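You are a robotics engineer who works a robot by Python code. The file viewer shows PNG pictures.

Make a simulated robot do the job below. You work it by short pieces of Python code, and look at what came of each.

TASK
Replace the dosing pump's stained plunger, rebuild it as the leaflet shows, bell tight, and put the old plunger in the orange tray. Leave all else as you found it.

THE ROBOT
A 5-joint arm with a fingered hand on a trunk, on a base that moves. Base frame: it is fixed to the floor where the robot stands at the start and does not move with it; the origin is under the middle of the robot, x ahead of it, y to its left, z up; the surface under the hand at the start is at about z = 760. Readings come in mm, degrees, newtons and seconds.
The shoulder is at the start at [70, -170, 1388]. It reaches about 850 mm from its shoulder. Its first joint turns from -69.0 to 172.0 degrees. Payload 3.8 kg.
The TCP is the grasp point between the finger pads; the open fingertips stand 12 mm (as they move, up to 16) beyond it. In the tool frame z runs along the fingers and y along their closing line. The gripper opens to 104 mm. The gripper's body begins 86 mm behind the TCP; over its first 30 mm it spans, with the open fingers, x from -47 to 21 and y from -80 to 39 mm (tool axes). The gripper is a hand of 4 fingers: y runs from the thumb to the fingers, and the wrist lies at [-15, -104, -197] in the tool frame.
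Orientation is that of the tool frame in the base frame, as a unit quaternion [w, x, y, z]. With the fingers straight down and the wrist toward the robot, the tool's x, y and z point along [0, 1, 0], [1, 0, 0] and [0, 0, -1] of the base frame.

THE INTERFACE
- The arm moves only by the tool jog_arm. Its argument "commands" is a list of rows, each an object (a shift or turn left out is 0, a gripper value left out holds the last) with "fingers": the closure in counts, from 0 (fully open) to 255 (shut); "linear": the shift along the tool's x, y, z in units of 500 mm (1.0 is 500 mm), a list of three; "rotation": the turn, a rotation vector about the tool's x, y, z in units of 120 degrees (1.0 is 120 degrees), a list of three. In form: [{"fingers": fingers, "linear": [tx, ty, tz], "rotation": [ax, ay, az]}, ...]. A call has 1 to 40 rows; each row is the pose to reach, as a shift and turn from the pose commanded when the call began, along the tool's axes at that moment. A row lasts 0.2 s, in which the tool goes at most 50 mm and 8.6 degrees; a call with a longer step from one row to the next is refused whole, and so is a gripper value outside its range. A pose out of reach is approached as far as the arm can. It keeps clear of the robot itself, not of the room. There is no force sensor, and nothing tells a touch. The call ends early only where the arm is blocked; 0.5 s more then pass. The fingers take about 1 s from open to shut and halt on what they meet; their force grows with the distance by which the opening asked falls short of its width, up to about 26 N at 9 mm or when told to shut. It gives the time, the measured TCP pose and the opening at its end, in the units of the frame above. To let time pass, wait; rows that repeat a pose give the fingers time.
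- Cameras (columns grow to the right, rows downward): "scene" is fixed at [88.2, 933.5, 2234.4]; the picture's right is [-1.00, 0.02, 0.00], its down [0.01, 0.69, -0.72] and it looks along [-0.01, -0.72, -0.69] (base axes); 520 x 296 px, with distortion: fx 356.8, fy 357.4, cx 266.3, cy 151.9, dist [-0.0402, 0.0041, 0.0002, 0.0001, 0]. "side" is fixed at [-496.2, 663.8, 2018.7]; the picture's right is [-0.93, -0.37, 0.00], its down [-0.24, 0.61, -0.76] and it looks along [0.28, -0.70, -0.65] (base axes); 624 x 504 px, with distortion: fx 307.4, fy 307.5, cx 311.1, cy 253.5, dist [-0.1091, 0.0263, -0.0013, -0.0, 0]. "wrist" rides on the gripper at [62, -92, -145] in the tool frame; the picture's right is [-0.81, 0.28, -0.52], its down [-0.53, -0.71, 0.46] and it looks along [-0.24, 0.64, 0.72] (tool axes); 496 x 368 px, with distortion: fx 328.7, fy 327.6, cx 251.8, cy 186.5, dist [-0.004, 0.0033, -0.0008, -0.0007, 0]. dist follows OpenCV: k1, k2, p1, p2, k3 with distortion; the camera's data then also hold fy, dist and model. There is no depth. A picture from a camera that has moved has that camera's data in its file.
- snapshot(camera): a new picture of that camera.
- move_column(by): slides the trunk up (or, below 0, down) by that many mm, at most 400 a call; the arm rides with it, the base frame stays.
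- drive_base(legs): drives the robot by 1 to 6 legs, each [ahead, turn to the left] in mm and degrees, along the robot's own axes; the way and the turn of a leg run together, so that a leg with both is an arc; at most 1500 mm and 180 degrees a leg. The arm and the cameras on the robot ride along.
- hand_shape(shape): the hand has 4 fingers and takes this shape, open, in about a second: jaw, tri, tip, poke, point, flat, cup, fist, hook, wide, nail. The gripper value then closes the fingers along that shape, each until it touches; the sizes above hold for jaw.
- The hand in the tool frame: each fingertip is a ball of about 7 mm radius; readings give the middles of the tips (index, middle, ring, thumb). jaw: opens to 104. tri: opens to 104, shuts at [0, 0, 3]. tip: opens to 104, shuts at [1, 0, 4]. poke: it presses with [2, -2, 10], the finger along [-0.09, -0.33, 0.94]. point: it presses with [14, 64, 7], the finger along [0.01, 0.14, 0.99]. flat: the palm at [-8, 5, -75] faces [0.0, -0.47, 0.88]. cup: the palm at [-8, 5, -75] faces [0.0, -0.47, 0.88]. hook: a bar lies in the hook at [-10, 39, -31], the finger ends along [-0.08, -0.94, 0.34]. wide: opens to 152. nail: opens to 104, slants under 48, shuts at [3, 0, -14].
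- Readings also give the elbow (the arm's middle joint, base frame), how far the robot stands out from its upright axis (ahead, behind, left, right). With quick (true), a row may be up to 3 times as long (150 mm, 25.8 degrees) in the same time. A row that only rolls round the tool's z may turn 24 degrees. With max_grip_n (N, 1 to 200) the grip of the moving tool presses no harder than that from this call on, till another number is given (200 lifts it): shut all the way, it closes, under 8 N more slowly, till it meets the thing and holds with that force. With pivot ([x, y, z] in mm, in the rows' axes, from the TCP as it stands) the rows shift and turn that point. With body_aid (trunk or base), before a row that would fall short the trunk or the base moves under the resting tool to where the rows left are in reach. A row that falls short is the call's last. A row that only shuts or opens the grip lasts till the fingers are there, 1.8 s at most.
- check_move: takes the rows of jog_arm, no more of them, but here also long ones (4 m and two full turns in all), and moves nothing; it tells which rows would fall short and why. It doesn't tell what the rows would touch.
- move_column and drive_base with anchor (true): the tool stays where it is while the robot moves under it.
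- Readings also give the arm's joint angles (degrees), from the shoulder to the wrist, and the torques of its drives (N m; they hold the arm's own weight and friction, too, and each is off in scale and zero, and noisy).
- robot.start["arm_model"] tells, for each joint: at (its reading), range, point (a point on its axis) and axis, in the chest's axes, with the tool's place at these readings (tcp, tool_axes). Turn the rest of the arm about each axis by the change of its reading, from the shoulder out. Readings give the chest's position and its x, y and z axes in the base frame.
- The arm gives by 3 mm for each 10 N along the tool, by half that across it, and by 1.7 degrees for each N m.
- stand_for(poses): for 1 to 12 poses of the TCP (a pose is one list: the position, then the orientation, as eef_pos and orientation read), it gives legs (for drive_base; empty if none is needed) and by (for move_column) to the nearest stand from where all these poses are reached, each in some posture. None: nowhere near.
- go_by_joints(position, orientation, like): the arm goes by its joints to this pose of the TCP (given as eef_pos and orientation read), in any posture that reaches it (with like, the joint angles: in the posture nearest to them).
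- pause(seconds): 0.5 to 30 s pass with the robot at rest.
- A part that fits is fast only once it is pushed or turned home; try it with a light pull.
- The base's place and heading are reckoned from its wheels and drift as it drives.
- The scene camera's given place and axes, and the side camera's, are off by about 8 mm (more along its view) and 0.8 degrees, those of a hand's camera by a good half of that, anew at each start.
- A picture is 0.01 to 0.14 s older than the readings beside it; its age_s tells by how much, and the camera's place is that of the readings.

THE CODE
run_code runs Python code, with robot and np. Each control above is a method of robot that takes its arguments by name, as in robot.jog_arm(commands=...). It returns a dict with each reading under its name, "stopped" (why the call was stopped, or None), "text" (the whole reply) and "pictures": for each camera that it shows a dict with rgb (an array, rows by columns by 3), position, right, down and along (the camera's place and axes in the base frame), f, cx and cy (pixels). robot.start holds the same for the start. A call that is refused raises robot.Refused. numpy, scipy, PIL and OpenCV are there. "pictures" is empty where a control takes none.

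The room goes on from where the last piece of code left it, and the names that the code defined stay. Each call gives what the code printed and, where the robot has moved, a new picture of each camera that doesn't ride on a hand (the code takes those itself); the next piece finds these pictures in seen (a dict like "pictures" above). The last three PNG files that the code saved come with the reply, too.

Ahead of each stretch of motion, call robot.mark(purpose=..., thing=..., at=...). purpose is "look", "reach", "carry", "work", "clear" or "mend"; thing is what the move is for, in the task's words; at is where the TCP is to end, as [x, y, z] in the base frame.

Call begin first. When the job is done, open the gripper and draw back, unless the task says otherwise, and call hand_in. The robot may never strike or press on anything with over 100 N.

Request:
begin()

```text
The code runs in /workdir/runs/start0.
time: 0.0
eef_pos: [469.5, -391.3, 1028.8]
orientation: [0.0, 0.707, 0.707, 0.0]
grip_width: 103.8
shape: jaw
fingertips: [[5.6, 58.7, 2.7], [-11.1, 58.2, 3.6], [-28.2, 59.9, -0.2], [0.1, -59.1, 1.9]]
joint angles: [-53.0, 120.3, 0.0, 109.3, 0.0, -19.2, 120.3]
joint torques: [11.02, 6.69, 0.52, -0.88, -0.01, -0.22, 0.12]
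elbow: [224.9, -462.6, 1465.7]
trunk travel left (down, up): [-840.0, 100.0]
robot x, y, heading: [1.0, 4.7, -0.2]
stands out: [546.0, 272.0, 309.0, 538.0]
chest position: [0.5, -1.2, 1387.4]
chest axes: [[1.0, 0.0, 0.0], [0.0, 1.0, 0.0003], [0.0, -0.0003, 1.0]]
at 0 s; pictures: scene, side
```

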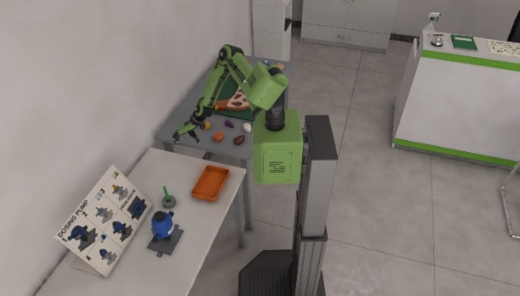

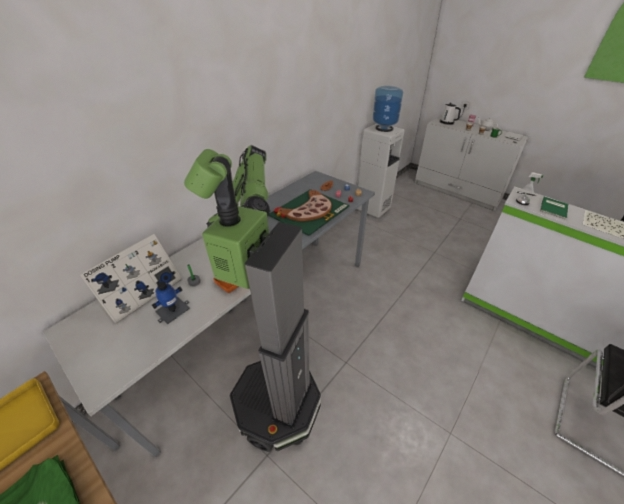

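```python
import numpy as np, cv2, json
from PIL import Image
print(robot.start.keys())
for k,v in robot.start.items():
    if k not in('pictures','text'): print(k,v)
for k,p in robot.start['pictures'].items():
    print(k,{a:b for a,b in p.items() if a!='rgb'})
def save(img,name,box=None,s=4):
    if box: img=img[box[1]:box[3],box[0]:box[2]]
    Image.fromarray(cv2.resize(np.ascontiguousarray(img),None,fx=s,fy=s,interpolation=cv2.INTER_CUBIC)).save(name)
P=robot.start['pictures']
save(P['scene']['rgb'],'a.png',(40,140,260,296),6)
save(P['side']['rgb'],'b.png',(70,220,260,340),6)
r=robot.snapshot(camera='wrist')
w=r['pictures']['wrist']
print({a:b for a,b in w.items() if a!='rgb'})
save(w['rgb'],'c.png',None,2)
```

```text
dict_keys(['stopped', 'text', 'time', 'eef_pos', 'orientation', 'grip_width', 'shape', 'fingertips', 'joint angles', 'joint torques', 'elbow', 'trunk travel left (down, up)', 'robot x, y, heading', 'stands out', 'chest position', 'chest axes', 'pictures', 'arm_model'])
stopped None
time 0.0
eef_pos [469.5, -391.3, 1028.8]
orientation [0.0, 0.707, 0.707, 0.0]
grip_width 103.8
shape jaw
fingertips [[5.6, 58.7, 2.7], [-11.1, 58.2, 3.6], [-28.2, 59.9, -0.2], [0.1, -59.1, 1.9]]
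joint angles [-53.0, 120.3, 0.0, 109.3, 0.0, -19.2, 120.3]
joint torques [11.02, 6.69, 0.52, -0.88, -0.01, -0.22, 0.12]
elbow [224.9, -462.6, 1465.7]
trunk travel left (down, up) [-840.0, 100.0]
robot x, y, heading [1.0, 4.7, -0.2]
stands out [546.0, 272.0, 309.0, 538.0]
chest position [0.5, -1.2, 1387.4]
chest axes [[1.0, 0.0, 0.0], [0.0, 1.0, 0.0003], [0.0, -0.0003, 1.0]]
arm_model {'at': [-52.98, 120.3, 0.0, 109.26, 0.0, -19.23, 120.29], 'range': [[-66.0, 170.0], [-23.0, 147.0], [0.0, 0.0], [2.0, 144.0], [0.0, 0.0], [-115.0, 115.0], [-172.0, 172.0]], 'point': [[69.9, -100.1, 0.1], [69.9, -169.2, 0.1], [111.0, -257.2, 31.1], [224.5, -462.3, 79.7], [281.2, -460.7, 2.9], [365.2, -405.9, -161.7], [398.3, -405.8, -205.6]], 'axis': [[0.0, -1.0, 0.0003], [-0.6021, 0.0002, 0.7984], [0.0, 0.0, 0.0], [0.6893, 0.5046, 0.5198], [0.0, 0.0, 0.0], [0.6893, 0.5046, 0.5198], [0.602, 0.0002, -0.7985]], 'slides': [False, False, False, False, False, False, False], 'tcp': [469.7, -390.8, -358.9], 'tool_axes': [[-0.0003, 1.0, 0.0], [1.0, 0.0003, 0.0002], [0.0002, 0.0, -1.0]]}
scene {'position': array([  88.2,  933.5, 2234.4]), 'right': array([-0.9998,  0.0199,  0.    ]), 'down': array([ 0.0137,  0.6899, -0.7238]), 'along': array([-0.0144, -0.7236, -0.69  ]), 'f': 356.8, 'cx': 266.3, 'cy': 151.9, 'fy': 357.4, 'dist': array([-0.0402,  0.0041,  0.0002,  0.0001,  0.    ]), 'model': 'radial', 'age_s': 0.085}
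wrist {'position': array([ 378.4, -329.7, 1172.1]), 'right': array([ 0.2754, -0.8098,  0.5182]), 'down': array([-0.7126, -0.5337, -0.4554]), 'along': array([ 0.6453, -0.2439, -0.7239]), 'f': 328.7, 'cx': 251.8, 'cy': 186.5, 'fy': 327.6, 'dist': array([-0.004 ,  0.0033, -0.0008, -0.0007,  0.    ]), 'model': 'radial', 'age_s': 0.023}
side {'position': array([-496.2,  663.8, 2018.7]), 'right': array([-0.9289, -0.3702,  0.    ]), 'down': array([-0.2423,  0.608 , -0.756 ]), 'along': array([ 0.2799, -0.7023, -0.6545]), 'f': 307.4, 'cx': 311.1, 'cy': 253.5, 'fy': 307.5, 'dist': array([-0.1091,  0.0263, -0.0013, -0.    ,  0.    ]), 'model': 'radial', 'age_s': 0.101}
{'position': array([ 378.4, -329.7, 1172.1]), 'right': array([ 0.2754, -0.8098,  0.5182]), 'down': array([-0.7126, -0.5337, -0.4554]), 'along': array([ 0.6453, -0.2439, -0.7239]), 'f': 328.7, 'cx': 251.8, 'cy': 186.5, 'fy': 327.6, 'dist': array([-0.004 ,  0.0033, -0.0008, -0.0007,  0.    ]), 'model': 'radial', 'age_s': 0.023}
at 0 s; pictures: a.png, b.png, c.png
```

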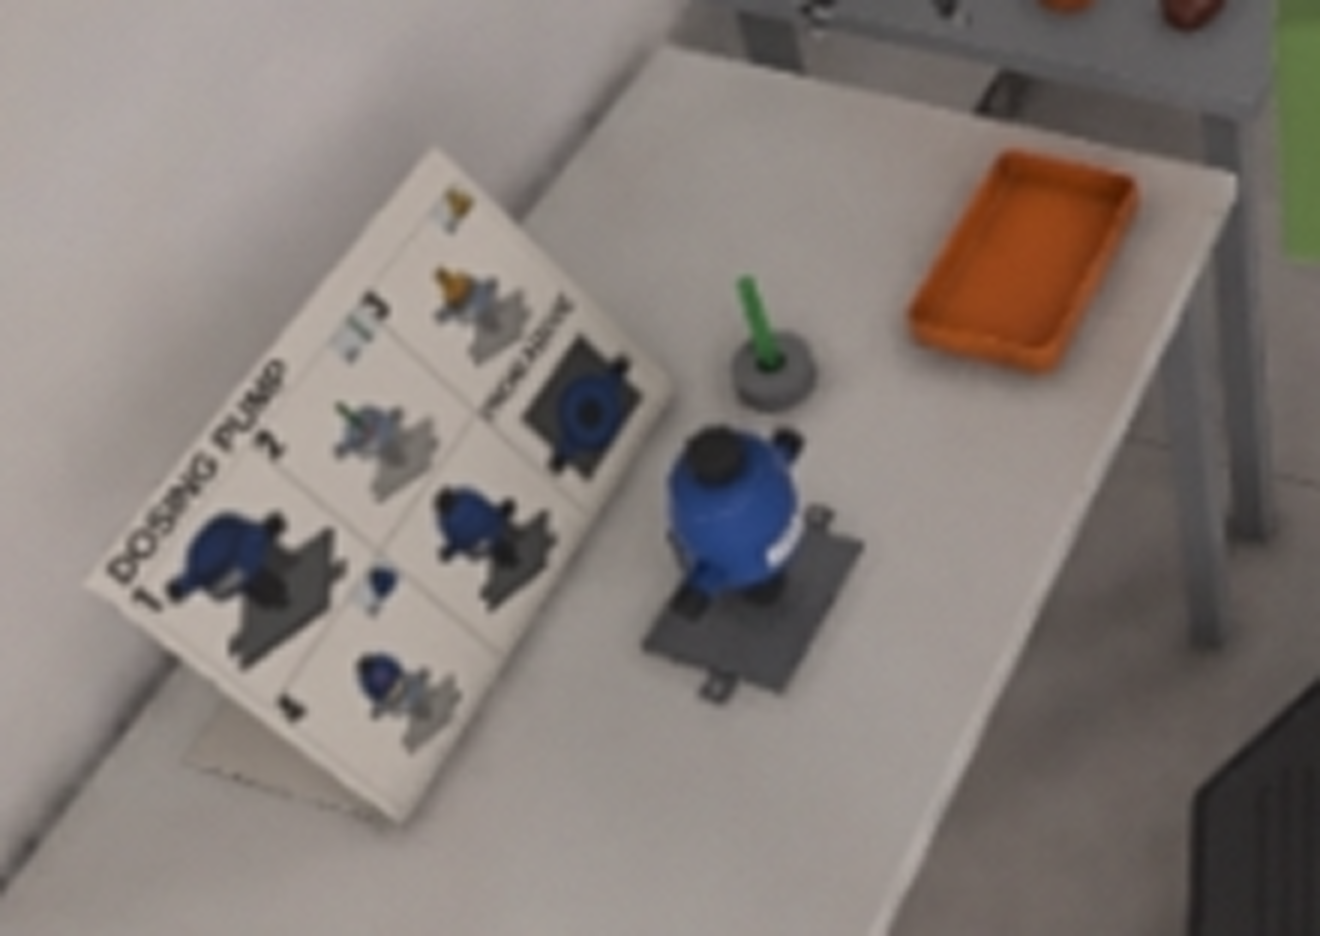

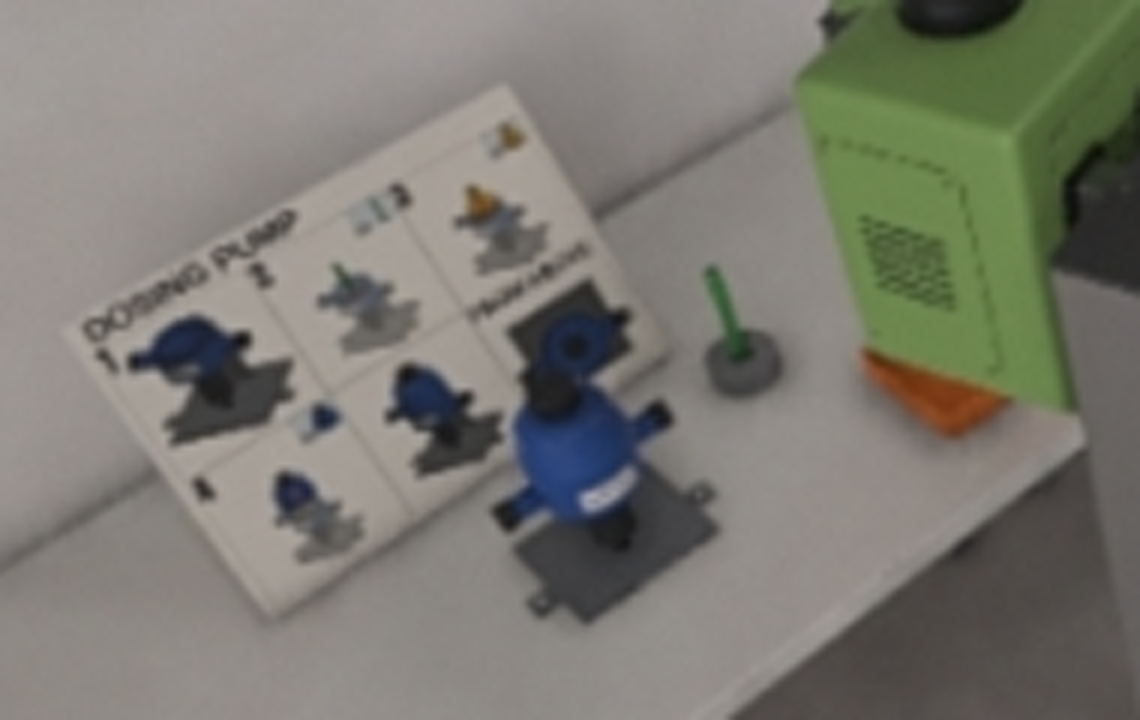

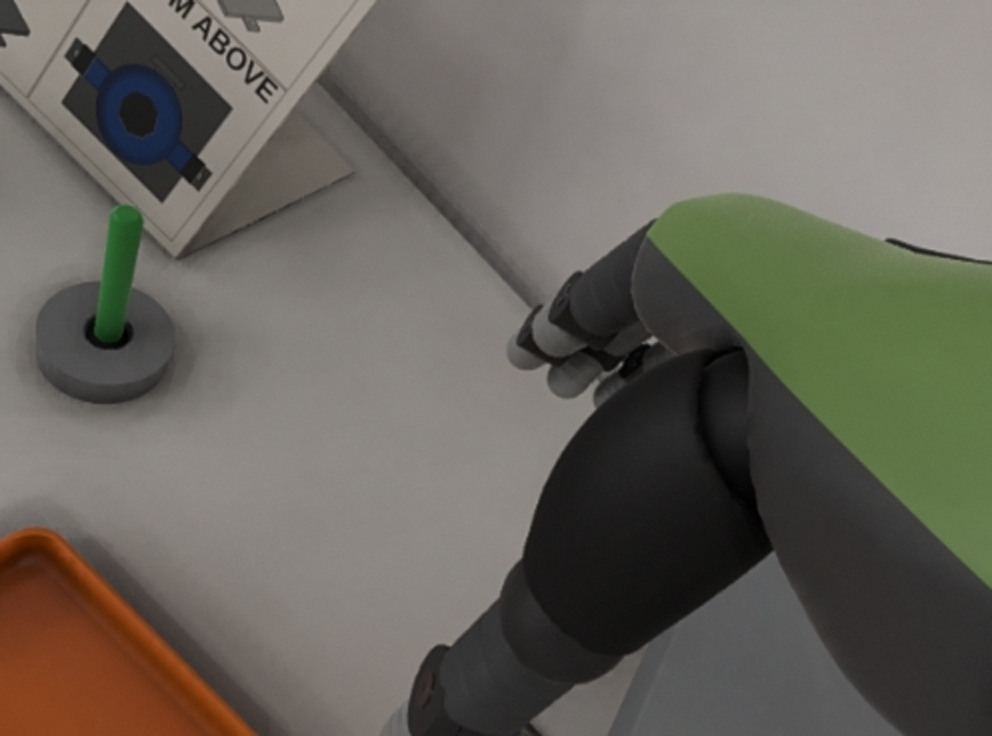

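```python
from scipy.spatial.transform import Rotation as Rot
from scipy.optimize import least_squares
def Kof(p): return np.array([[p['f'],0,p['cx']],[0,p.get('fy',p['f']),p['cy']],[0,0,1.]])
def ray(p,u,v):
    n=cv2.undistortPoints(np.array([[[u,v]]],float),Kof(p),np.array(p['dist'],float))[0,0]
    d=n[0]*np.array(p['right'])+n[1]*np.array(p['down'])+np.array(p['along'])
    return np.array(p['position'],float),d/np.linalg.norm(d)
def proj(p,X):
    X=np.atleast_2d(np.array(X,float))-p['position']
    C=np.stack([X@p['right'],X@p['down'],X@p['along']],1)
    return cv2.projectPoints(C,np.zeros(3),np.zeros(3),Kof(p),np.array(p['dist'],float))[0][:,0]
def onz(p,u,v,z):
    o,d=ray(p,u,v); return o+d*(z-o[2])/d[2]
def tri(obs):
    A=np.zeros((3,3));b=np.zeros(3);R=[]
    for p,u,v in obs:
        o,d=ray(p,u,v);M=np.eye(3)-np.outer(d,d);A+=M;b+=M@o;R.append((M,o))
    X=np.linalg.solve(A,b);return X.round(1),[round(float(np.linalg.norm(M@(X-o))),1) for M,o in R]
S=P['scene'];D=P['side'];W0=w
def sc(x,y):return (S,40+(x+.5)/6-.5,140+(y+.5)/6-.5)
def sd(x,y):return (D,70+(x+.5)/6-.5,220+(y+.5)/6-.5)
def wr(p,x,y,s=2,o=(0,0)):return (p,o[0]+(x+.5)/s-.5,o[1]+(y+.5)/s-.5)
print('knob top',tri([sc(716,450),sd(550,388)]))
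print('plunger top',tri([sc(746,282),sd(711,270),wr(W0,126,214)]))
print('plunger hole',tri([sc(770,360),sd(740,350),wr(W0,108,331)]))
print('leaf TR',tri([sc(436,148),sd(504,84)]))
print('leaf TL',tri([sc(84,582),sd(62,328)]))
print('leaf BL',tri([sc(400,824),sd(272,620)]))
print('leaf BR',tri([sc(678,385),sd(672,355),wr(W0,177,257)]))
print('plate',tri([sc(782,693),sd(586,623)]),tri([sc(864,545),sd(719,528)]),tri([sc(642,645),sd(514,548)]))
print('ports',tri([sc(688,600),sd(505,517)]),tri([sc(788,440),sd(657,413)]))
for q in [(1008,150),(1140,178),(1050,372),(908,335)]: print('tray',onz(*sc(*q),785).round())
for q in [(665,45),(1236,178),(880,930),(0,890)]: print('table',onz(*sc(*q),760).round())
```

```text
knob top (array([530.4,  11.2, 981. ]), [8.0, 8.0])
plunger top (array([ 575.4, -220.9,  895.7]), [9.9, 11.5, 3.8])
plunger hole (array([ 575.2, -222. ,  791.4]), [10.4, 12.0, 3.1])
leaf TR (array([ 786.4, -235.5, 1040.1]), [9.8, 9.8])
leaf TL (array([ 911.3,  150.8, 1031.4]), [8.4, 8.4])
leaf BL (array([766.9, 194.6, 780. ]), [10.4, 10.4])
leaf BR (array([ 659.1, -212.9,  766.5]), [12.9, 15.5, 5.3])
plate (array([507.5,  88.5, 780.4]), [7.7, 7.7]) (array([462. , -36.4, 788.1]), [9.0, 9.0]) (array([621.4,  49.8, 783. ]), [9.9, 9.9])
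ports (array([556.5,  79. , 888.8]), [10.5, 10.5]) (array([504.7, -54.8, 900.2]), [10.3, 10.3])
tray [ 394. -489.  785.]
tray [ 266. -450.  785.]
tray [ 331. -222.  785.]
tray [ 459. -265.  785.]
table [ 764. -669.  760.]
table [ 178. -472.  760.]
table [415. 257. 760.]
table [1060.  223.  760.]
at 0 s; pictures: none, as the robot has not moved
```

```python
AM=robot.start['arm_model']
q0=np.array(AM['at']);PT=np.array(AM['point']);AX=np.array(AM['axis']);RG=np.array(AM['range'])
T0=np.array(AM['tcp']);R0=np.array(AM['tool_axes']).T
U,_,Vt=np.linalg.svd(R0);R0=U@Vt
J=[0,1,3,5,6]
def fk(q,chest=(0.5,-1.2,1387.4),yaw=0,full=False):
    R=np.eye(3);t=np.zeros(3);pts=[]
    for j in J:
        a=AX[j]/np.linalg.norm(AX[j]);Rj=Rot.from_rotvec(a*np.radians(q[j]-q0[j])).as_matrix()
        pts.append(R@PT[j]+t)
        t=t+R@(PT[j]-Rj@PT[j]);R=R@Rj
    Y=Rot.from_euler('z',yaw,degrees=True).as_matrix()
    p=Y@(R@T0+t)+np.array(chest);Rt=Y@R@R0
    if full: return p,Rt,[Y@x+np.array(chest) for x in pts]
    return p,Rt
def q2R(q): return Rot.from_quat([q[1],q[2],q[3],q[0]]).as_matrix()
def R2q(R):
    x,y,z,w=Rot.from_matrix(R).as_quat();return [float(w),float(x),float(y),float(z)]
print(fk(q0))
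print('axis7 in tool',R0.T@(PT[6]-T0),R0.T@AX[6],'wrist',R0.T@(PT[5]-T0))
def Rdown(yaw): return Rot.from_euler('z',yaw,degrees=True).as_matrix()@np.array([[0,1,0],[1,0,0],[0,0,-1.]])
def ik(p,R,chest=(0.5,-1.2,1387.4),yaw=0,qi=None,col=True,zi=None):
    qi=q0 if qi is None else qi
    def f(x):
        q=np.zeros(7);q[J]=x[:5]
        c=np.array(chest,float)
        if col:c[2]=x[5]
        pp,RR=fk(q,c,yaw)
        return np.r_[pp-p,Rot.from_matrix(RR@R.T).as_rotvec()*300]
    lo=np.r_[RG[J,0],547];hi=np.r_[RG[J,1],1487]
    x0=np.clip(np.r_[qi[J],chest[2] if zi is None else zi],lo+.1,hi-.1)
    s=least_squares(f,x0,bounds=(lo,hi))
    q=np.zeros(7);q[J]=s.x[:5]
    return q,s.x[5],np.linalg.norm(s.fun[:3]),np.degrees(np.linalg.norm(s.fun[3:])/300)
np.set_printoptions(precision=1,suppress=True,linewidth=150)
for pos in [(530,10,960),(575,-220,880),(360,-355,850)]:
  for yaw in range(-60,121,15):
    q,z,e1,e2=ik(np.array(pos),Rdown(yaw));print(pos,yaw,q,round(z),round(e1,1),round(e2,1))
```

```text
(array([ 470.2, -392. , 1028.5]), array([[-2.99999980e-04,  9.99999935e-01,  1.99999987e-04],
       [ 9.99999955e-01,  2.99999980e-04,  2.99999971e-08],
       [-2.99999971e-08,  1.99999987e-04, -9.99999980e-01]]))
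axis7 in tool [ -14.97858393  -71.37383536 -153.31427738] [1.94239577e-05 6.01840321e-01 7.98620384e-01] wrist [ -15.06865524 -104.46508321 -197.22089651]
(530, 10, 960) -60 [-44.8 138.1   0.  144.    0.  -51.8 172. ] 1221 249.1 41.7
(530, 10, 960) -45 [-40.1 147.    0.  142.6   0.  -45.2 172. ] 1196 224.9 34.6
(530, 10, 960) -30 [-33.3 147.    0.  142.1   0.  -36.6 172. ] 1163 209.1 27.9
(530, 10, 960) -15 [-25.2 147.    0.  141.5   0.  -27.6 165.7] 1124 198.1 23.6
(530, 10, 960) 0 [-18.  147.    0.  140.3   0.  -18.5 156.2] 1090 193.9 18.7
(530, 10, 960) 15 [-12.2 147.    0.  138.7   0.   -9.3 146.9] 1063 194.4 13.8
(530, 10, 960) 30 [ -8.3 147.    0.  137.    0.   -0.8 137.1] 1047 199.3 9.6
(530, 10, 960) 45 [ -6.9 145.6   0.  135.8   0.    6.1 125. ] 1044 207.0 8.4
(530, 10, 960) 60 [ -8.5 138.5   0.  136.    0.   10.6 108. ] 1061 213.2 10.6
(530, 10, 960) 75 [-10.7 135.3   0.  134.9   0.   16.6  92.8] 1076 220.9 12.8
(530, 10, 960) 90 [-13.6 135.1   0.  132.9   0.   23.4  78.3] 1090 230.4 14.6
(530, 10, 960) 105 [-17.3 138.2   0.  129.9   0.   30.7  63.8] 1105 241.2 15.7
(530, 10, 960) 120 [-22.7 145.6   0.  124.5   0.   39.4  48.5] 1118 252.4 15.2
(575, -220, 880) -60 [-55.8 135.9   0.  123.    0.  -46.8 172. ] 1203 128.5 32.6
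(575, -220, 880) -45 [-57.8 146.4   0.  116.6   0.  -38.4 172. ] 1207 92.9 24.9
(575, -220, 880) -30 [-54.2 147.    0.  116.2   0.  -32.4 172. ] 1187 77.9 16.2
(575, -220, 880) -15 [-46.9 147.    0.  116.9   0.  -25.2 160.1] 1145 63.5 11.4
(575, -220, 880) 0 [-39.1 147.    0.  115.8   0.  -14.1 148.9] 1096 51.4 7.6
(575, -220, 880) 15 [-31.1 147.    0.  112.7   0.    0.4 138.5] 1041 45.2 4.6
(575, -220, 880) 30 [-24.5 147.    0.  108.3   0.   15.6 128.5] 988 49.6 2.8
(575, -220, 880) 45 [-21.6 147.    0.  104.8   0.   27.4 117.4] 961 62.0 4.7
(575, -220, 880) 60 [-21.9 147.    0.  102.1   0.   36.5 104.5] 959 76.4 8.1
(575, -220, 880) 75 [-24.4 145.4   0.  100.4   0.   43.6  89. ] 978 92.5 9.7
(575, -220, 880) 90 [-28.5 147.    0.   96.5   0.   52.2  74.1] 993 103.1 11.3
(575, -220, 880) 105 [-33.4 147.    0.   93.2   0.   59.3  57.9] 1016 113.7 10.6
(575, -220, 880) 120 [-38.2 147.    0.   89.8   0.   65.5  42.1] 1038 121.5 10.1
(360, -355, 850) -60 [-66.  109.5   0.  136.3   0.  -73.2 160.5] 1240 39.8 13.0
(360, -355, 850) -45 [-66.  115.3   0.  134.2   0.  -67.8 153.8] 1243 19.5 7.2
(360, -355, 850) -30 [-66.  120.2   0.  131.7   0.  -61.2 146.3] 1249 2.7 1.2
(360, -355, 850) -15 [-56.4 104.9   0.  130.5   0.  -49.7 117.2] 1242 0.0 0.0
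(360, -355, 850) 0 [-53.   96.2   0.  125.1   0.  -35.1  96.2] 1256 0.0 0.0
(360, -355, 850) 15 [-53.1  95.5   0.  119.2   0.  -20.2  83.5] 1267 0.0 0.0
(360, -355, 850) 30 [-54.2  98.5   0.  113.7   0.   -6.   74.2] 1269 0.0 0.0
(360, -355, 850) 45 [-55.6 103.3   0.  108.8   0.    7.2  66.1] 1265 0.0 0.0
(360, -355, 850) 60 [-57.2 109.    0.  104.2   0.   19.3  58.2] 1257 0.0 0.0
(360, -355, 850) 75 [-59.3 115.2   0.  100.    0.   30.   50.1] 1248 0.0 0.0
(360, -355, 850) 90 [-62.2 121.7   0.   95.9   0.   39.1  41.2] 1242 0.0 0.0
(360, -355, 850) 105 [-66.  128.5   0.   92.    0.   46.3  31.6] 1243 1.6 0.2
(360, -355, 850) 120 [-66.  134.8   0.   89.3   0.   54.1  24.3] 1222 22.9 3.4
at 0 s; pictures: none, as the robot has not moved
```

```python
# analytic model in chest frame (zero pose)
def rotm(a,deg): return Rot.from_rotvec(np.array(a)/np.linalg.norm(a)*np.radians(deg)).as_matrix()
pz,Rz_,ptsz=fk(np.zeros(7),(0,0,0),0,True)
print(pz,np.round(Rz_,3),ptsz)
SH=ptsz[1];E0=ptsz[2]-SH;F0=ptsz[3]-ptsz[2]
WT=R0.T@(PT[5]-T0);A7=R0.T@AX[6];A7/=np.linalg.norm(A7)
print(SH,E0,F0)
np.set_printoptions(precision=3,suppress=True,linewidth=170)
print(Rz_@A7)
for j in J:
    q=np.zeros(7);q[j]=1;p1,R1=fk(q,(0,0,0));print(j,np.degrees(Rot.from_matrix(R1@Rz_.T).as_rotvec()))
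np.set_printoptions(precision=1,suppress=True,linewidth=170)
```

```text
[  34.5 -154.5 -843.3] [[ 0.   0.8 -0.6]
 [ 1.  -0.  -0. ]
 [-0.  -0.6 -0.8]] [array([  69.9, -100.1,    0.1]), array([  69.9, -169.2,    0.1]), array([  99.5, -169.3, -339.4]), array([  69.7, -169.3, -622.9]), array([  69.8, -169.4, -677.9])]
[  69.9 -169.2    0.1] [  29.6   -0.1 -339.5] [ -29.8   -0.  -283.5]
[-0. -0. -1.]
0 [ 0. -1.  0.]
1 [-1. -0. -0.]
3 [-0. -1.  0.]
5 [-0. -1.  0.]
6 [-0. -0. -1.]
at 0 s; pictures: none, as the robot has not moved
```

```python
def arm_from_w(w,br):
    # w: (N,3) wrist rel. shoulder in chest axes
    L1=np.hypot(E0[0],E0[2]);L2=np.hypot(F0[0],F0[2])
    a1=np.arctan2(E0[0],-E0[2]);a2=np.arctan2(F0[0],-F0[2])
    d2=(w**2).sum(1);c=(d2-L1**2-L2**2)/(2*L1*L2)
    with np.errstate(invalid='ignore'):
        q4=np.arccos(c)+a1-a2
        vx=E0[0]+L2*np.sin(a2+q4);vz=E0[2]-L2*np.cos(a2+q4)
        q2=np.arcsin(w[:,1]/vz)
    if br: q2=np.pi-q2
    z1=vz*np.cos(q2)
    q1=np.arctan2(w[:,2],w[:,0])-np.arctan2(z1,vx);q1=(q1+np.pi)%(2*np.pi)-np.pi
    ny=np.cos(q2);nz_=-np.sin(q2)
    n=np.stack([-nz_*np.sin(q1),ny,nz_*np.cos(q1)],1)
    return q1,q2,q4,n
def solve_h(p,R,hs=np.arange(-100,760,4.)):
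    # p: TCP xy in robot frame; returns list of (h=chest z - tcp z, q)
    out=[];a=R@A7;wo=R@WT
    for br in(0,1):
        W=np.stack([np.full_like(hs,p[0]+wo[0]-SH[0]),np.full_like(hs,p[1]+wo[1]-SH[1]),wo[2]-hs],1)
        q1,q2,q4,n=arm_from_w(W,br);r=n@a
        for i in np.where(r[:-1]*r[1:]<0)[0]:
            t=r[i]/(r[i]-r[i+1]);h=hs[i]+t*(hs[i+1]-hs[i])
            w_=W[i]+t*(W[i+1]-W[i]);b1,b2,b4,_=arm_from_w(w_[None],br)
            R4=rotm([0,-1,0],np.degrees(b1[0]))@rotm([-1,0,0],np.degrees(b2[0]))@rotm([0,-1,0],np.degrees(b4[0]))
            al=R4.T@a;q6=np.degrees(np.arctan2(al[0],-al[2]))
            R6=R4@rotm([0,-1,0],q6);M=R6.T@R@Rz_.T
            q7=-np.degrees(np.arctan2(M[1,0],M[0,0]))
            q=np.array([np.degrees(b1[0]),np.degrees(b2[0]),0,np.degrees(b4[0]),0,q6,q7])
            if all(RG[j,0]<=q[j]<=RG[j,1] for j in J): out.append((h,q))
    return out
print(solve_h((469.2,-390.8),Rdown(0)))
ys=range(-700,101,100)
for x in range(0,801,100):
    row=[]
    for y in ys:
        ok=[(yaw,h) for yaw in range(-180,181,10) for h,q in solve_h((x,y),Rdown(yaw)) if q[0]<30]
        if ok:
            a=np.array(ok);row.append('%4d..%4d h%3d-%3d'%(a[:,0].min(),a[:,0].max(),a[:,1].min(),a[:,1].max()))
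        else: row.append(' '*19)
    print(x,'|'.join(row))
```

```text
[(np.float64(359.4423205257331), array([-53. , 120.2,   0. , 109.3,   0. , -19.3, 120.2]))]
0  -80..  10 h406-615|-110..  20 h516-699|-130..  20 h575-722|-140..  10 h586-725|-160..  10 h539-690|   0..   0 h698-698|   0.. 160 h561-697|   0.. 150 h688-705| 140.. 140 h748-748
100  -70..  40 h325-565|-110..  30 h495-706|-140..  30 h528-751|-150..  20 h466-740|-160..  10 h584-670|   0..   0 h647-647|   0..   0 h647-647| 140.. 150 h591-685|                   
200  -60..  30 h346-501|-120..  50 h437-689|-140..  40 h505-709|-160..  40 h437-749|-160..  30 h490-701|   0.. 130 h-44-500|   0.. 170 h505-719|  10.. 160 h631-731| 150.. 150 h720-720
300   30..  30 h267-267|-140..  70 h347-673|-150..  60 h436-654|-160..  70 h422-677|-170..  90 h418-697|  50.. 120 h-88-347|  10.. 170 h428-621| 160.. 160 h642-642|                   
400  -30..  10 h239-367|-140..  60 h 34-629|-150..  90 h318-648| -70.. 100 h354-707| -40.. 130 h-73-603| -10..  70 h 43-421|  10..  10 h479-479|  20..  20 h646-646|                   
500  -20.. -20 h232-232| -90..  20 h210-535| -80..  60 h-94-605| -60.. 130 h-57-545| -30..  60 h-57-618| -10.. -10 h382-382|  10..  10 h465-465|  20..  40 h256-658|                   
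600                    | -20.. -10 h 29-246| -10..  10 h-67-280| -40..  20 h152-450| -20.. -20 h568-568|                   |  10..  10 h366-366|  20..  20 h599-599|  40..  40 h457-457
700                    |                   |                   |                   |                   |                   |                   |                   |                   
800                    |                   |                   |                   |                   |                   |                   |                   |
at 0 s; pictures: none, as the robot has not moved
```

```python
for pos in [(469,-391),(400,-400),(400,-350),(350,-400),(400,-300),(350,-330),(400,-450),(300,-450),(450,-330)]:
    s=[]
    for yaw in range(-60,136,15):
        o=[(h,q) for h,q in solve_h(pos,Rdown(yaw)) if q[0]<30 and q[1]>50]
        s.append('%d:'%yaw+'/'.join('%d'%h for h,q in o))
    print(pos,' '.join(s))
for sg in (1,-1):
    rows=[dict(rotation=[0,0,sg*a/120]) for a in range(8,121,8)]
    print(robot.check_move(commands=rows)['text'])
for v in ([0,0,1],[0,0,-1],[1,0,0],[-1,0,0],[0,1,0],[0,-1,0]):
    rows=[dict(linear=list(np.array(v)*a/500)) for a in range(20,201,20)]
    print(v,robot.check_move(commands=rows)['text'])
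```

```text
(469, -391) -60: -45: -30: -15:384 0:359 15:348 30:334 45:314 60:287 75:-60/255 90:-10/225 105:8/218 120:254 135:
(400, -400) -60: -45: -30: -15:401 0:403 15:406 30:401 45:390 60:376 75:362 90:354 105:357 120: 135:
(400, -350) -60: -45: -30: -15:383 0:380 15:386 30:386 45:380 60:369 75:356 90:347 105:347 120: 135:
(350, -400) -60: -45: -30:416 -15: 0: 15: 30: 45:431 60:420 75:410 90:405 105: 120: 135:
(400, -300) -60: -45: -30: -15:373 0:351 15:355 30:360 45:357 60:349 75:336 90:-73/323 105:-46/317 120:328 135:
(350, -330) -60: -45: -30: -15:378 0: 15: 30:415 45:413 60:407 75:399 90:394 105:396 120: 135:
(400, -450) -60: -45: -30:427 -15:416 0:417 15:414 30:404 45:389 60:371 75:354 90:345 105: 120: 135:
(300, -450) -60: -45: -30:476 -15:493 0:494 15:487 30:476 45: 60:450 75: 90: 105: 120: 135:
(450, -330) -60: -45: -30: -15:385 0:349 15:340 30:333 45:321 60:301 75:-67/276 90:-14/249 105:16/236 120:258 135:
would fall short: row 1, 2, 3, 4, 5, 6, 7, 8, 9, 10, 11, 12, 13, 14, 15 (row 1: the arm can't take that pose from this posture; short by 1.0 mm and 6.0 degrees; no clear posture reaches the last pose from here; with body_aid the robot looks for a place from which the rows are in reach)
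fingertips at the last pose, as now bent (base frame): [[446.0, -444.0, 1025.0], [431.0, -437.0, 1024.0], [416.0, -428.0, 1028.0], [499.0, -340.0, 1026.0]]
would fall short: row 1, 2, 3, 4, 5, 6, 7, 8, 9, 10, 11, 12, 13, 14, 15 (row 1: the arm can't take that pose from this posture; short by 2.0 mm and 4.0 degrees; the last pose is in reach with the trunk moved by -100.0 mm; with body_aid the robot looks for a place from which the rows are in reach)
fingertips at the last pose, as now bent (base frame): [[435.0, -344.0, 1025.0], [450.0, -335.0, 1024.0], [464.0, -326.0, 1028.0], [499.0, -442.0, 1026.0]]
[0, 0, 1] would fall short: row 1, 2, 3, 4, 5, 6, 7, 8, 9, 10 (row 1: the arm can't take that pose from this posture; short by 19.0 mm and 0.0 degrees; the last pose is in reach with the trunk moved by -200.0 mm; with body_aid the robot looks for a place from which the rows are in reach)
fingertips at the last pose, as now bent (base frame): [[528.0, -385.0, 825.0], [529.0, -402.0, 824.0], [529.0, -419.0, 828.0], [411.0, -391.0, 826.0]]
[0, 0, -1] would fall short: row 1, 2, 3, 4, 5, 6, 7, 8, 9, 10 (row 1: the arm can't take that pose from this posture; short by 20.0 mm and 0.0 degrees; no clear posture reaches the last pose from here; with body_aid the robot looks for a place from which the rows are in reach)
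fingertips at the last pose, as now bent (base frame): [[528.0, -385.0, 1225.0], [529.0, -402.0, 1224.0], [529.0, -419.0, 1228.0], [411.0, -391.0, 1226.0]]
[1, 0, 0] would fall short: row 1, 2, 3, 4, 5, 6, 7, 8, 9, 10 (row 1: the arm can't take that pose from this posture; short by 10.0 mm and 0.0 degrees; no clear posture reaches the last pose from here; with body_aid the robot looks for a place from which the rows are in reach)
fingertips at the last pose, as now bent (base frame): [[528.0, -185.0, 1026.0], [529.0, -202.0, 1025.0], [529.0, -219.0, 1029.0], [411.0, -191.0, 1027.0]]
[-1, 0, 0] would fall short: row 1, 2, 3, 4, 5, 8, 9, 10 (row 1: the arm can't take that pose from this posture; short by 10.0 mm and 0.0 degrees; the last pose is in reach with the trunk moved by -500.0 mm; with body_aid the robot looks for a place from which the rows are in reach)
fingertips at the last pose, as now bent (base frame): [[528.0, -585.0, 1025.0], [529.0, -602.0, 1024.0], [529.0, -619.0, 1028.0], [411.0, -591.0, 1026.0]]
[0, 1, 0] would fall short: row 1, 2, 3, 4, 5, 6, 7, 8, 9, 10 (row 1: the arm can't take that pose from this posture; short by 17.0 mm and 0.0 degrees; no clear posture reaches the last pose from here; it does with the base 200.0 mm ahead and 0.0 to the left; with body_aid the robot looks for a place from which the rows are in reach)
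fingertips at the last pose, as now bent (base frame): [[728.0, -385.0, 1026.0], [729.0, -402.0, 1025.0], [729.0, -419.0, 1029.0], [611.0, -391.0, 1026.0]]
[0, -1, 0] would fall short: row 1, 2, 3, 4, 5, 6, 7, 8, 9, 10 (row 1: the arm can't take that pose from this posture; short by 17.0 mm and 0.0 degrees; no clear posture reaches the last pose from here; it does with the base -200.0 mm ahead and 0.0 to the left; with body_aid the robot looks for a place from which the rows are in reach)
fingertips at the last pose, as now bent (base frame): [[328.0, -385.0, 1025.0], [329.0, -402.0, 1024.0], [329.0, -419.0, 1028.0], [211.0, -391.0, 1026.0]]
at 0 s; pictures: scene, side
```

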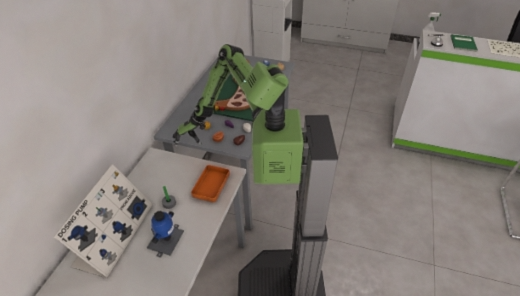

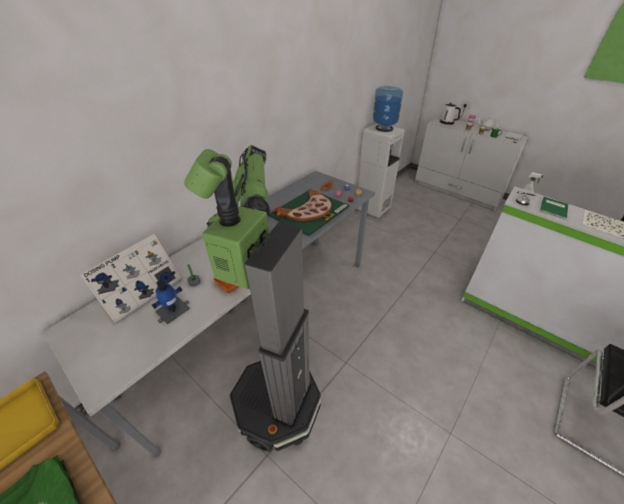

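```python
def resid(p,R,h,br=1):
    W=np.array([p[0],p[1],-h])+R@WT-SH
    q1,q2,q4,n=arm_from_w(W[None],br)
    a=R@A7
    R4=rotm([0,-1,0],np.degrees(q1[0]))@rotm([-1,0,0],np.degrees(q2[0]))@rotm([0,-1,0],np.degrees(q4[0])) if np.isfinite(q1[0]) else None
    if R4 is None: return np.nan,None
    al=R4.T@a;q6=np.degrees(np.arctan2(al[0],-al[2]));M=(R4@rotm([0,-1,0],q6)).T@R@Rz_.T
    return float(n[0]@a),np.array([np.degrees(q1[0]),np.degrees(q2[0]),0,np.degrees(q4[0]),0,q6,-np.degrees(np.arctan2(M[1,0],M[0,0]))])
def tilt_vec(P3,yaws,br=1):
    # P3 (N,3) = x,y,h ; returns tilt (N,Y), margin
    T=[];Q=[]
    for yaw in yaws:
        R=Rdown(yaw);rs=[]
        for dv in([0,0,0],[1,0,0],[0,1,0]):
            Rr=Rot.from_rotvec(np.radians(dv)).as_matrix()@R
            W=P3*[1,1,-1]+Rr@WT-SH
            q1,q2,q4,n=arm_from_w(W,br);rs.append(n@(Rr@A7))
            if dv==[0,0,0]: m=np.minimum.reduce([np.degrees(q1)+66,147-np.degrees(q2),144-np.degrees(q4)])
        T.append(rs[0]/np.hypot(rs[1]-rs[0],rs[2]-rs[0]));Q.append(m)
    return np.array(T).T,np.array(Q).T
G=np.array([(x,y,h) for x in range(300,521,10) for y in range(-500,-219,10) for h in range(280,480,4)],float)
yaws=np.arange(-30,131,10)
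Tt,Mg=tilt_vec(G,yaws)
for L in(9,10,12):
  for s in range(len(yaws)-L):
    t=np.abs(Tt[:,s:s+L+1]).max(1);m=Mg[:,s:s+L+1].min(1)
    t=np.where((m>3)&np.isfinite(t),t,99);i=t.argmin()
    print(L*10,yaws[s],G[i],round(t[i],2),round(m[i],1),Tt[i,s:s+L+1])
```

```text
90 -30 [ 410. -350.  380.] 7.08 3.4 [ 6.8  2.1 -0.6 -1.5 -1.1 -0.3 -1.6 -3.6 -5.5 -7.1]
90 -20 [ 390. -290.  360.] 5.42 3.7 [ 3.5 -0.7 -2.8 -3.  -1.7  1.1  4.1 -1.1 -3.6 -5.4]
90 -10 [ 380. -310.  380.] 6.09 3.7 [-3.  -4.2 -3.5 -1.2  4.1  5.7 -0.9 -3.3 -5.  -6.1]
90 0 [ 360. -280.  376.] 6.33 3.0 [-6.3 -6.2 -4.2 -0.8  5.2  4.6 -1.1 -3.3 -4.7 -5.5]
90 10 [ 360. -280.  376.] 6.2 4.2 [-6.2 -4.2 -0.8  5.2  4.6 -1.1 -3.3 -4.7 -5.5 -5.5]
90 20 [ 340. -260.  376.] 6.72 3.6 [-6.7 -3.3  0.6  5.9  1.9 -1.8 -3.6 -4.6 -4.9 -4.4]
90 30 [ 340. -250.  368.] 5.52 3.6 [-4.1 -0.4  4.1  2.6 -1.8 -3.8 -5.  -5.5 -5.2 -3.8]
90 40 [ 430. -370.  308.] 11.8 3.0 [ 8.8 11.8  8.   4.2  1.6  0.1 -0.3  0.5  2.5  5.9]
100 -30 [ 410. -350.  376.] 7.3 4.5 [ 7.3  2.7  0.3 -0.1  1.4  5.9  3.9 -1.  -3.8 -5.8 -7.2]
100 -20 [ 390. -310.  372.] 6.55 3.1 [ 1.9 -1.6 -3.  -2.5 -0.3  5.3  3.5 -1.3 -3.7 -5.4 -6.6]
100 -10 [ 380. -310.  380.] 6.54 3.7 [-3.  -4.2 -3.5 -1.2  4.1  5.7 -0.9 -3.3 -5.  -6.1 -6.5]
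100 0 [ 360. -280.  376.] 6.33 3.0 [-6.3 -6.2 -4.2 -0.8  5.2  4.6 -1.1 -3.3 -4.7 -5.5 -5.5]
100 10 [ 370. -270.  360.] 6.89 4.9 [-4.9 -3.4 -0.3  6.9  6.6 -0.7 -3.3 -5.  -6.  -6.3 -5.8]
100 20 [ 370. -270.  360.] 6.89 3.4 [-3.4 -0.3  6.9  6.6 -0.7 -3.3 -5.  -6.  -6.3 -5.8 -4.1]
100 30 [ 430. -350.  312.] 14.2 3.2 [ 7.4 14.2 11.7  6.6  2.7  0.  -1.4 -1.8 -1.1  0.9  4.2]
120 -30 [ 410. -330.  368.] 8.7 3.2 [ 8.7  3.5  0.3 -0.8 -0.4  1.4  2.3 -1.2 -3.8 -5.7 -7.2 -8.2 -8.5]
120 -20 [ 400. -300.  356.] 7.36 4.9 [ 4.5  0.6 -1.2 -1.   1.2  7.3  6.1 -0.4 -3.3 -5.3 -6.6 -7.4 -7.3]
120 -10 [ 400. -300.  356.] 7.36 3.1 [ 0.6 -1.2 -1.   1.2  7.3  6.1 -0.4 -3.3 -5.3 -6.6 -7.4 -7.3 -6.4]
120 0 [ 370. -270.  360.] 6.89 3.4 [-4.6 -4.9 -3.4 -0.3  6.9  6.6 -0.7 -3.3 -5.  -6.  -6.3 -5.8 -4.1]
120 10 [ 300. -500.  280.] 99.0 nan [ nan  nan  nan  nan  nan  nan  nan  nan  nan  nan  nan 15.1 24. ]
at 0 s; pictures: none, as the robot has not moved
```

```python
def err_vec(P3,yaws,br=1,al=0,be=0,wp=1.5,wz=2.0,wt=1.5):
    T=[];Q=[]
    for yaw in yaws:
        R=Rdown(yaw)@Rot.from_rotvec(np.radians([al,be,0])).as_matrix();rs=[]
        for k,(dv,dp) in enumerate([([0,0,0],[0,0,0]),([wt,0,0],[0,0,0]),([0,wt,0],[0,0,0]),([0,0,0],[wp,0,0]),([0,0,0],[0,wp,0]),([0,0,0],[0,0,wz])]):
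            Rr=Rot.from_rotvec(np.radians(dv)).as_matrix()@R
            W=P3*[1,1,-1]+dp+Rr@WT-SH
            q1,q2,q4,n=arm_from_w(W,br);rs.append(n@(Rr@A7))
            if k==0: m=np.minimum.reduce([np.degrees(q1)+66,147-np.degrees(q2),np.degrees(q2)+23,144-np.degrees(q4),np.degrees(q4)-10])
        g=np.sqrt(sum((r-rs[0])**2 for r in rs[1:]))
        T.append(rs[0]/g);Q.append(m)
    return np.array(T).T,np.array(Q).T
G=np.array([(x,y,h) for x in range(100,561,15) for y in range(-620,-149,15) for h in range(200,640,6)],float)
yaws=np.arange(-120,136,15)
for br in(1,0):
  Tt,Mg=err_vec(G,yaws,br)
  for L in(4,5,6,8):
    res=[]
    for s in range(len(yaws)-L):
        t=np.abs(Tt[:,s:s+L+1]).max(1);m=Mg[:,s:s+L+1].min(1)
        t=np.where((m>3)&np.isfinite(t),t,99);i=t.argmin();res.append((t[i],s,i,m[i]))
    for t,s,i,m in sorted(res)[:3]: print(br,L*15,yaws[s],G[i],round(t,2),round(m,1),Tt[i,s:s+L+1])
```

```text
1 60 -15 [ 400. -305.  362.] 1.22 6.3 [ 1.  -1.2 -0.7  0.5 -0.4]
1 60 0 [ 400. -275.  338.] 1.38 7.8 [-0.3 -0.3  1.2  1.  -1.4]
1 60 60 [ 280. -215.  374.] 1.54 3.1 [ 0.9  1.1 -0.1 -1.3 -1.5]
1 75 -15 [ 385. -275.  350.] 1.59 4.5 [ 1.4 -1.6 -1.2  1.   1.6 -0.4]
1 75 45 [ 310. -230.  368.] 1.78 4.3 [ 0.5  1.7  1.  -0.8 -1.8 -1.5]
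1 75 30 [ 325. -260.  386.] 2.0 3.0 [-1.6  0.7  0.8 -0.6 -1.8 -2. ]
1 90 -15 [ 385. -305.  368.] 2.35 4.8 [ 0.1 -1.5  0.2  2.4  2.1 -0.3 -2.3]
1 90 30 [ 325. -245.  374.] 2.49 3.0 [-2.5  0.3  0.9 -0.5 -2.  -2.5 -1.7]
1 90 15 [ 355. -290.  380.] 2.65 3.2 [-1.2  1.3  2.6  1.6 -0.5 -1.7 -1.7]
1 120 -15 [ 385. -290.  356.] 3.07 5.5 [ 0.9 -1.1  0.3  2.7  3.   0.6 -1.7 -3.  -3.1]
1 120 0 [ 385. -290.  356.] 3.07 3.1 [-1.1  0.3  2.7  3.   0.6 -1.7 -3.  -3.1 -1.7]
1 120 -30 [ 385. -320.  368.] 4.75 3.2 [ 4.8  0.5  0.3  1.9  2.4  3.9  1.4 -0.9 -2.1]
0 60 -90 [ 280. -455.  524.] 0.26 21.0 [-0.  -0.   0.1  0.2  0.3]
0 60 -75 [ 280. -440.  512.] 0.28 15.8 [-0.3 -0.   0.1 -0.1 -0.2]
0 60 -105 [ 280. -440.  506.] 0.29 23.6 [ 0.3 -0.1  0.   0.2  0.2]
0 75 -105 [ 280. -440.  506.] 0.29 18.2 [ 0.3 -0.1  0.   0.2  0.2 -0.3]
0 75 -90 [ 280. -440.  512.] 0.35 15.8 [-0.4 -0.3 -0.   0.1 -0.1 -0.2]
0 75 -75 [ 280. -440.  512.] 0.51 14.2 [-0.3 -0.   0.1 -0.1 -0.2  0.5]
0 90 -105 [ 280. -440.  512.] 0.35 15.8 [ 0.  -0.4 -0.3 -0.   0.1 -0.1 -0.2]
0 90 -90 [ 280. -440.  512.] 0.51 14.2 [-0.4 -0.3 -0.   0.1 -0.1 -0.2  0.5]
0 90 -120 [ 280. -425.  500.] 0.73 18.3 [ 0.6 -0.4 -0.7 -0.6 -0.2 -0.1 -0.4]
0 120 -120 [ 295. -425.  494.] 0.78 13.4 [ 0.2 -0.6 -0.7 -0.4  0.3  0.8  0.7  0.2  0.2]
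0 120 -105 [ 295. -425.  488.] 0.96 10.5 [-0.4 -0.5 -0.   0.6  1.   0.6 -0.4 -0.9  0.1]
0 120 -90 [ 295. -410.  482.] 1.76 8.0 [-1.2 -0.7  0.   0.7  0.6 -0.3 -1.2 -0.7  1.8]
at 0 s; pictures: none, as the robot has not moved
```

```python
G=np.array([(x,y,h) for x in range(250,331,5) for y in range(-480,-389,5) for h in range(460,550,3)],float)
yaws=np.arange(-150,46,15)
Tt,Mg=err_vec(G,yaws,0)
for L in(6,7,8,9,10):
    res=[]
    for s in range(len(yaws)-L):
        t=np.abs(Tt[:,s:s+L+1]).max(1);m=Mg[:,s:s+L+1].min(1)
        t=np.where((m>3)&np.isfinite(t),t,99);i=t.argmin();res.append((t[i],s,i,m[i]))
    for t,s,i,m in sorted(res)[:3]: print(L*15,yaws[s],G[i],round(t,2),round(m,1),Tt[i,s:s+L+1])
for yaw in range(-150,46,15):
    r,q=resid((288,-432),Rdown(yaw),501,0)
    p,R,pts=fk(q,(0,0,501),0,True)
    print(yaw,round(r,3),q,'elbow',pts[2],'wrist',pts[3])
```

```text
90 -105 [ 280. -445.  514.] 0.23 16.0 [ 0.2 -0.1 -0.1  0.1  0.2 -0.  -0.1]
90 -90 [ 280. -440.  511.] 0.36 13.8 [-0.3 -0.2  0.   0.1 -0.1 -0.3  0.4]
90 -120 [ 290. -430.  499.] 0.57 20.3 [ 0.5 -0.3 -0.5 -0.3  0.2  0.6  0.4]
105 -105 [ 280. -440.  511.] 0.36 13.8 [ 0.1 -0.3 -0.2  0.   0.1 -0.1 -0.3  0.4]
105 -120 [ 290. -430.  499.] 0.57 15.7 [ 0.5 -0.3 -0.5 -0.3  0.2  0.6  0.4 -0.1]
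105 -90 [ 290. -425.  493.] 0.76 11.1 [-0.6 -0.3  0.3  0.6  0.3 -0.5 -0.8  0.5]
120 -120 [ 290. -430.  499.] 0.57 13.2 [ 0.5 -0.3 -0.5 -0.3  0.2  0.6  0.4 -0.1  0.1]
120 -105 [ 290. -425.  493.] 0.76 11.1 [-0.4 -0.6 -0.3  0.3  0.6  0.3 -0.5 -0.8  0.5]
120 -135 [ 300. -405.  472.] 1.26 13.6 [ 1.2 -0.5 -1.3 -1.2 -0.6  0.3  1.1  0.9 -0.5]
135 -120 [ 290. -425.  493.] 0.76 11.1 [ 0.5 -0.4 -0.6 -0.3  0.3  0.6  0.3 -0.5 -0.8  0.5]
135 -135 [ 300. -410.  481.] 1.29 11.3 [ 1.3 -0.5 -1.3 -1.3 -0.7  0.1  0.9  1.   0.2 -0.6]
135 -105 [ 295. -410.  481.] 1.42 7.0 [-1.1 -1.2 -0.7  0.1  0.7  0.5 -0.4 -1.4 -0.9  1.4]
150 -135 [ 300. -410.  481.] 1.29 10.1 [ 1.3 -0.5 -1.3 -1.3 -0.7  0.1  0.9  1.   0.2 -0.6 -0.1]
150 -120 [ 295. -410.  481.] 1.42 7.0 [-0.3 -1.1 -1.2 -0.7  0.1  0.7  0.5 -0.4 -1.4 -0.9  1.4]
150 -150 [ 320. -400.  478.] 2.57 19.7 [ 2.6 -0.2 -1.9 -2.5 -2.4 -1.5 -0.2  1.3  2.3  2.5  2.5]
-150 0.214 [  -2.6   34.3    0.    93.7    0.  -123.5  138.9] elbow [  86.8 -360.4  219.5] wrist [ 370.9 -366.8  197.3]
-135 0.109 [  -6.6   33.5    0.    99.2    0.  -118.7  129.8] elbow [  67.  -356.5  216.4] wrist [ 351.2 -347.6  197.3]
-120 0.032 [ -11.2   33.6    0.   104.4    0.  -112.5  120.7] elbow [  43.8 -357.2  218.1] wrist [ 327.2 -334.1  197.3]
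-105 -0.012 [ -16.5   35.     0.   108.9    0.  -104.5  111.7] elbow [  19.3 -363.9  226. ] wrist [ 300.5 -327.3  197.3]
-90 -0.023 [-22.2  37.8   0.  112.5   0.  -94.9 103.4] elbow [  -4.3 -377.2  241.5] wrist [ 272.9 -327.6  197.3]
-75 -0.01 [-28.3  42.    0.  114.8   0.  -83.8  96.6] elbow [ -23.5 -396.6  265.1] wrist [ 246.4 -335.1  197.3]
-60 0.009 [-34.5  47.6   0.  115.7   0.  -71.3  91.4] elbow [ -35.2 -420.1  295.8] wrist [ 222.7 -349.2  197.3]
-45 0.019 [-40.5  54.1   0.  115.1   0.  -57.7  87.6] elbow [ -36.8 -444.4  330.8] wrist [ 203.5 -368.9  197.3]
-30 0.01 [-46.   60.9   0.  113.    0.  -43.5  83.9] elbow [ -28.4 -465.9  365.3] wrist [ 190.  -392.9  197.3]
-15 -0.006 [-50.5  67.    0.  109.7   0.  -29.3  78.9] elbow [ -13.4 -481.9  394.1] wrist [ 183.2 -419.6  197.3]
0 0.003 [-52.8  71.5   0.  105.4   0.  -15.4  71.5] elbow [   1.9 -491.2  412.5] wrist [ 183.5 -447.2  197.3]
15 0.079 [-51.9  73.1   0.  100.3   0.   -2.3  61.5] elbow [  10.7 -494.1  417.1] wrist [ 191.  -473.7  197.3]
30 0.248 [-47.1  71.8   0.   94.8   0.    9.2  49.4] elbow [  12.4 -491.7  407.3] wrist [ 205.1 -497.4  197.3]
45 0.478 [-39.4  68.6   0.   89.2   0.   18.6  36. ] elbow [  14.  -485.3  386.6] wrist [ 224.8 -516.6  197.3]
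at 0 s; pictures: none, as the robot has not moved
```

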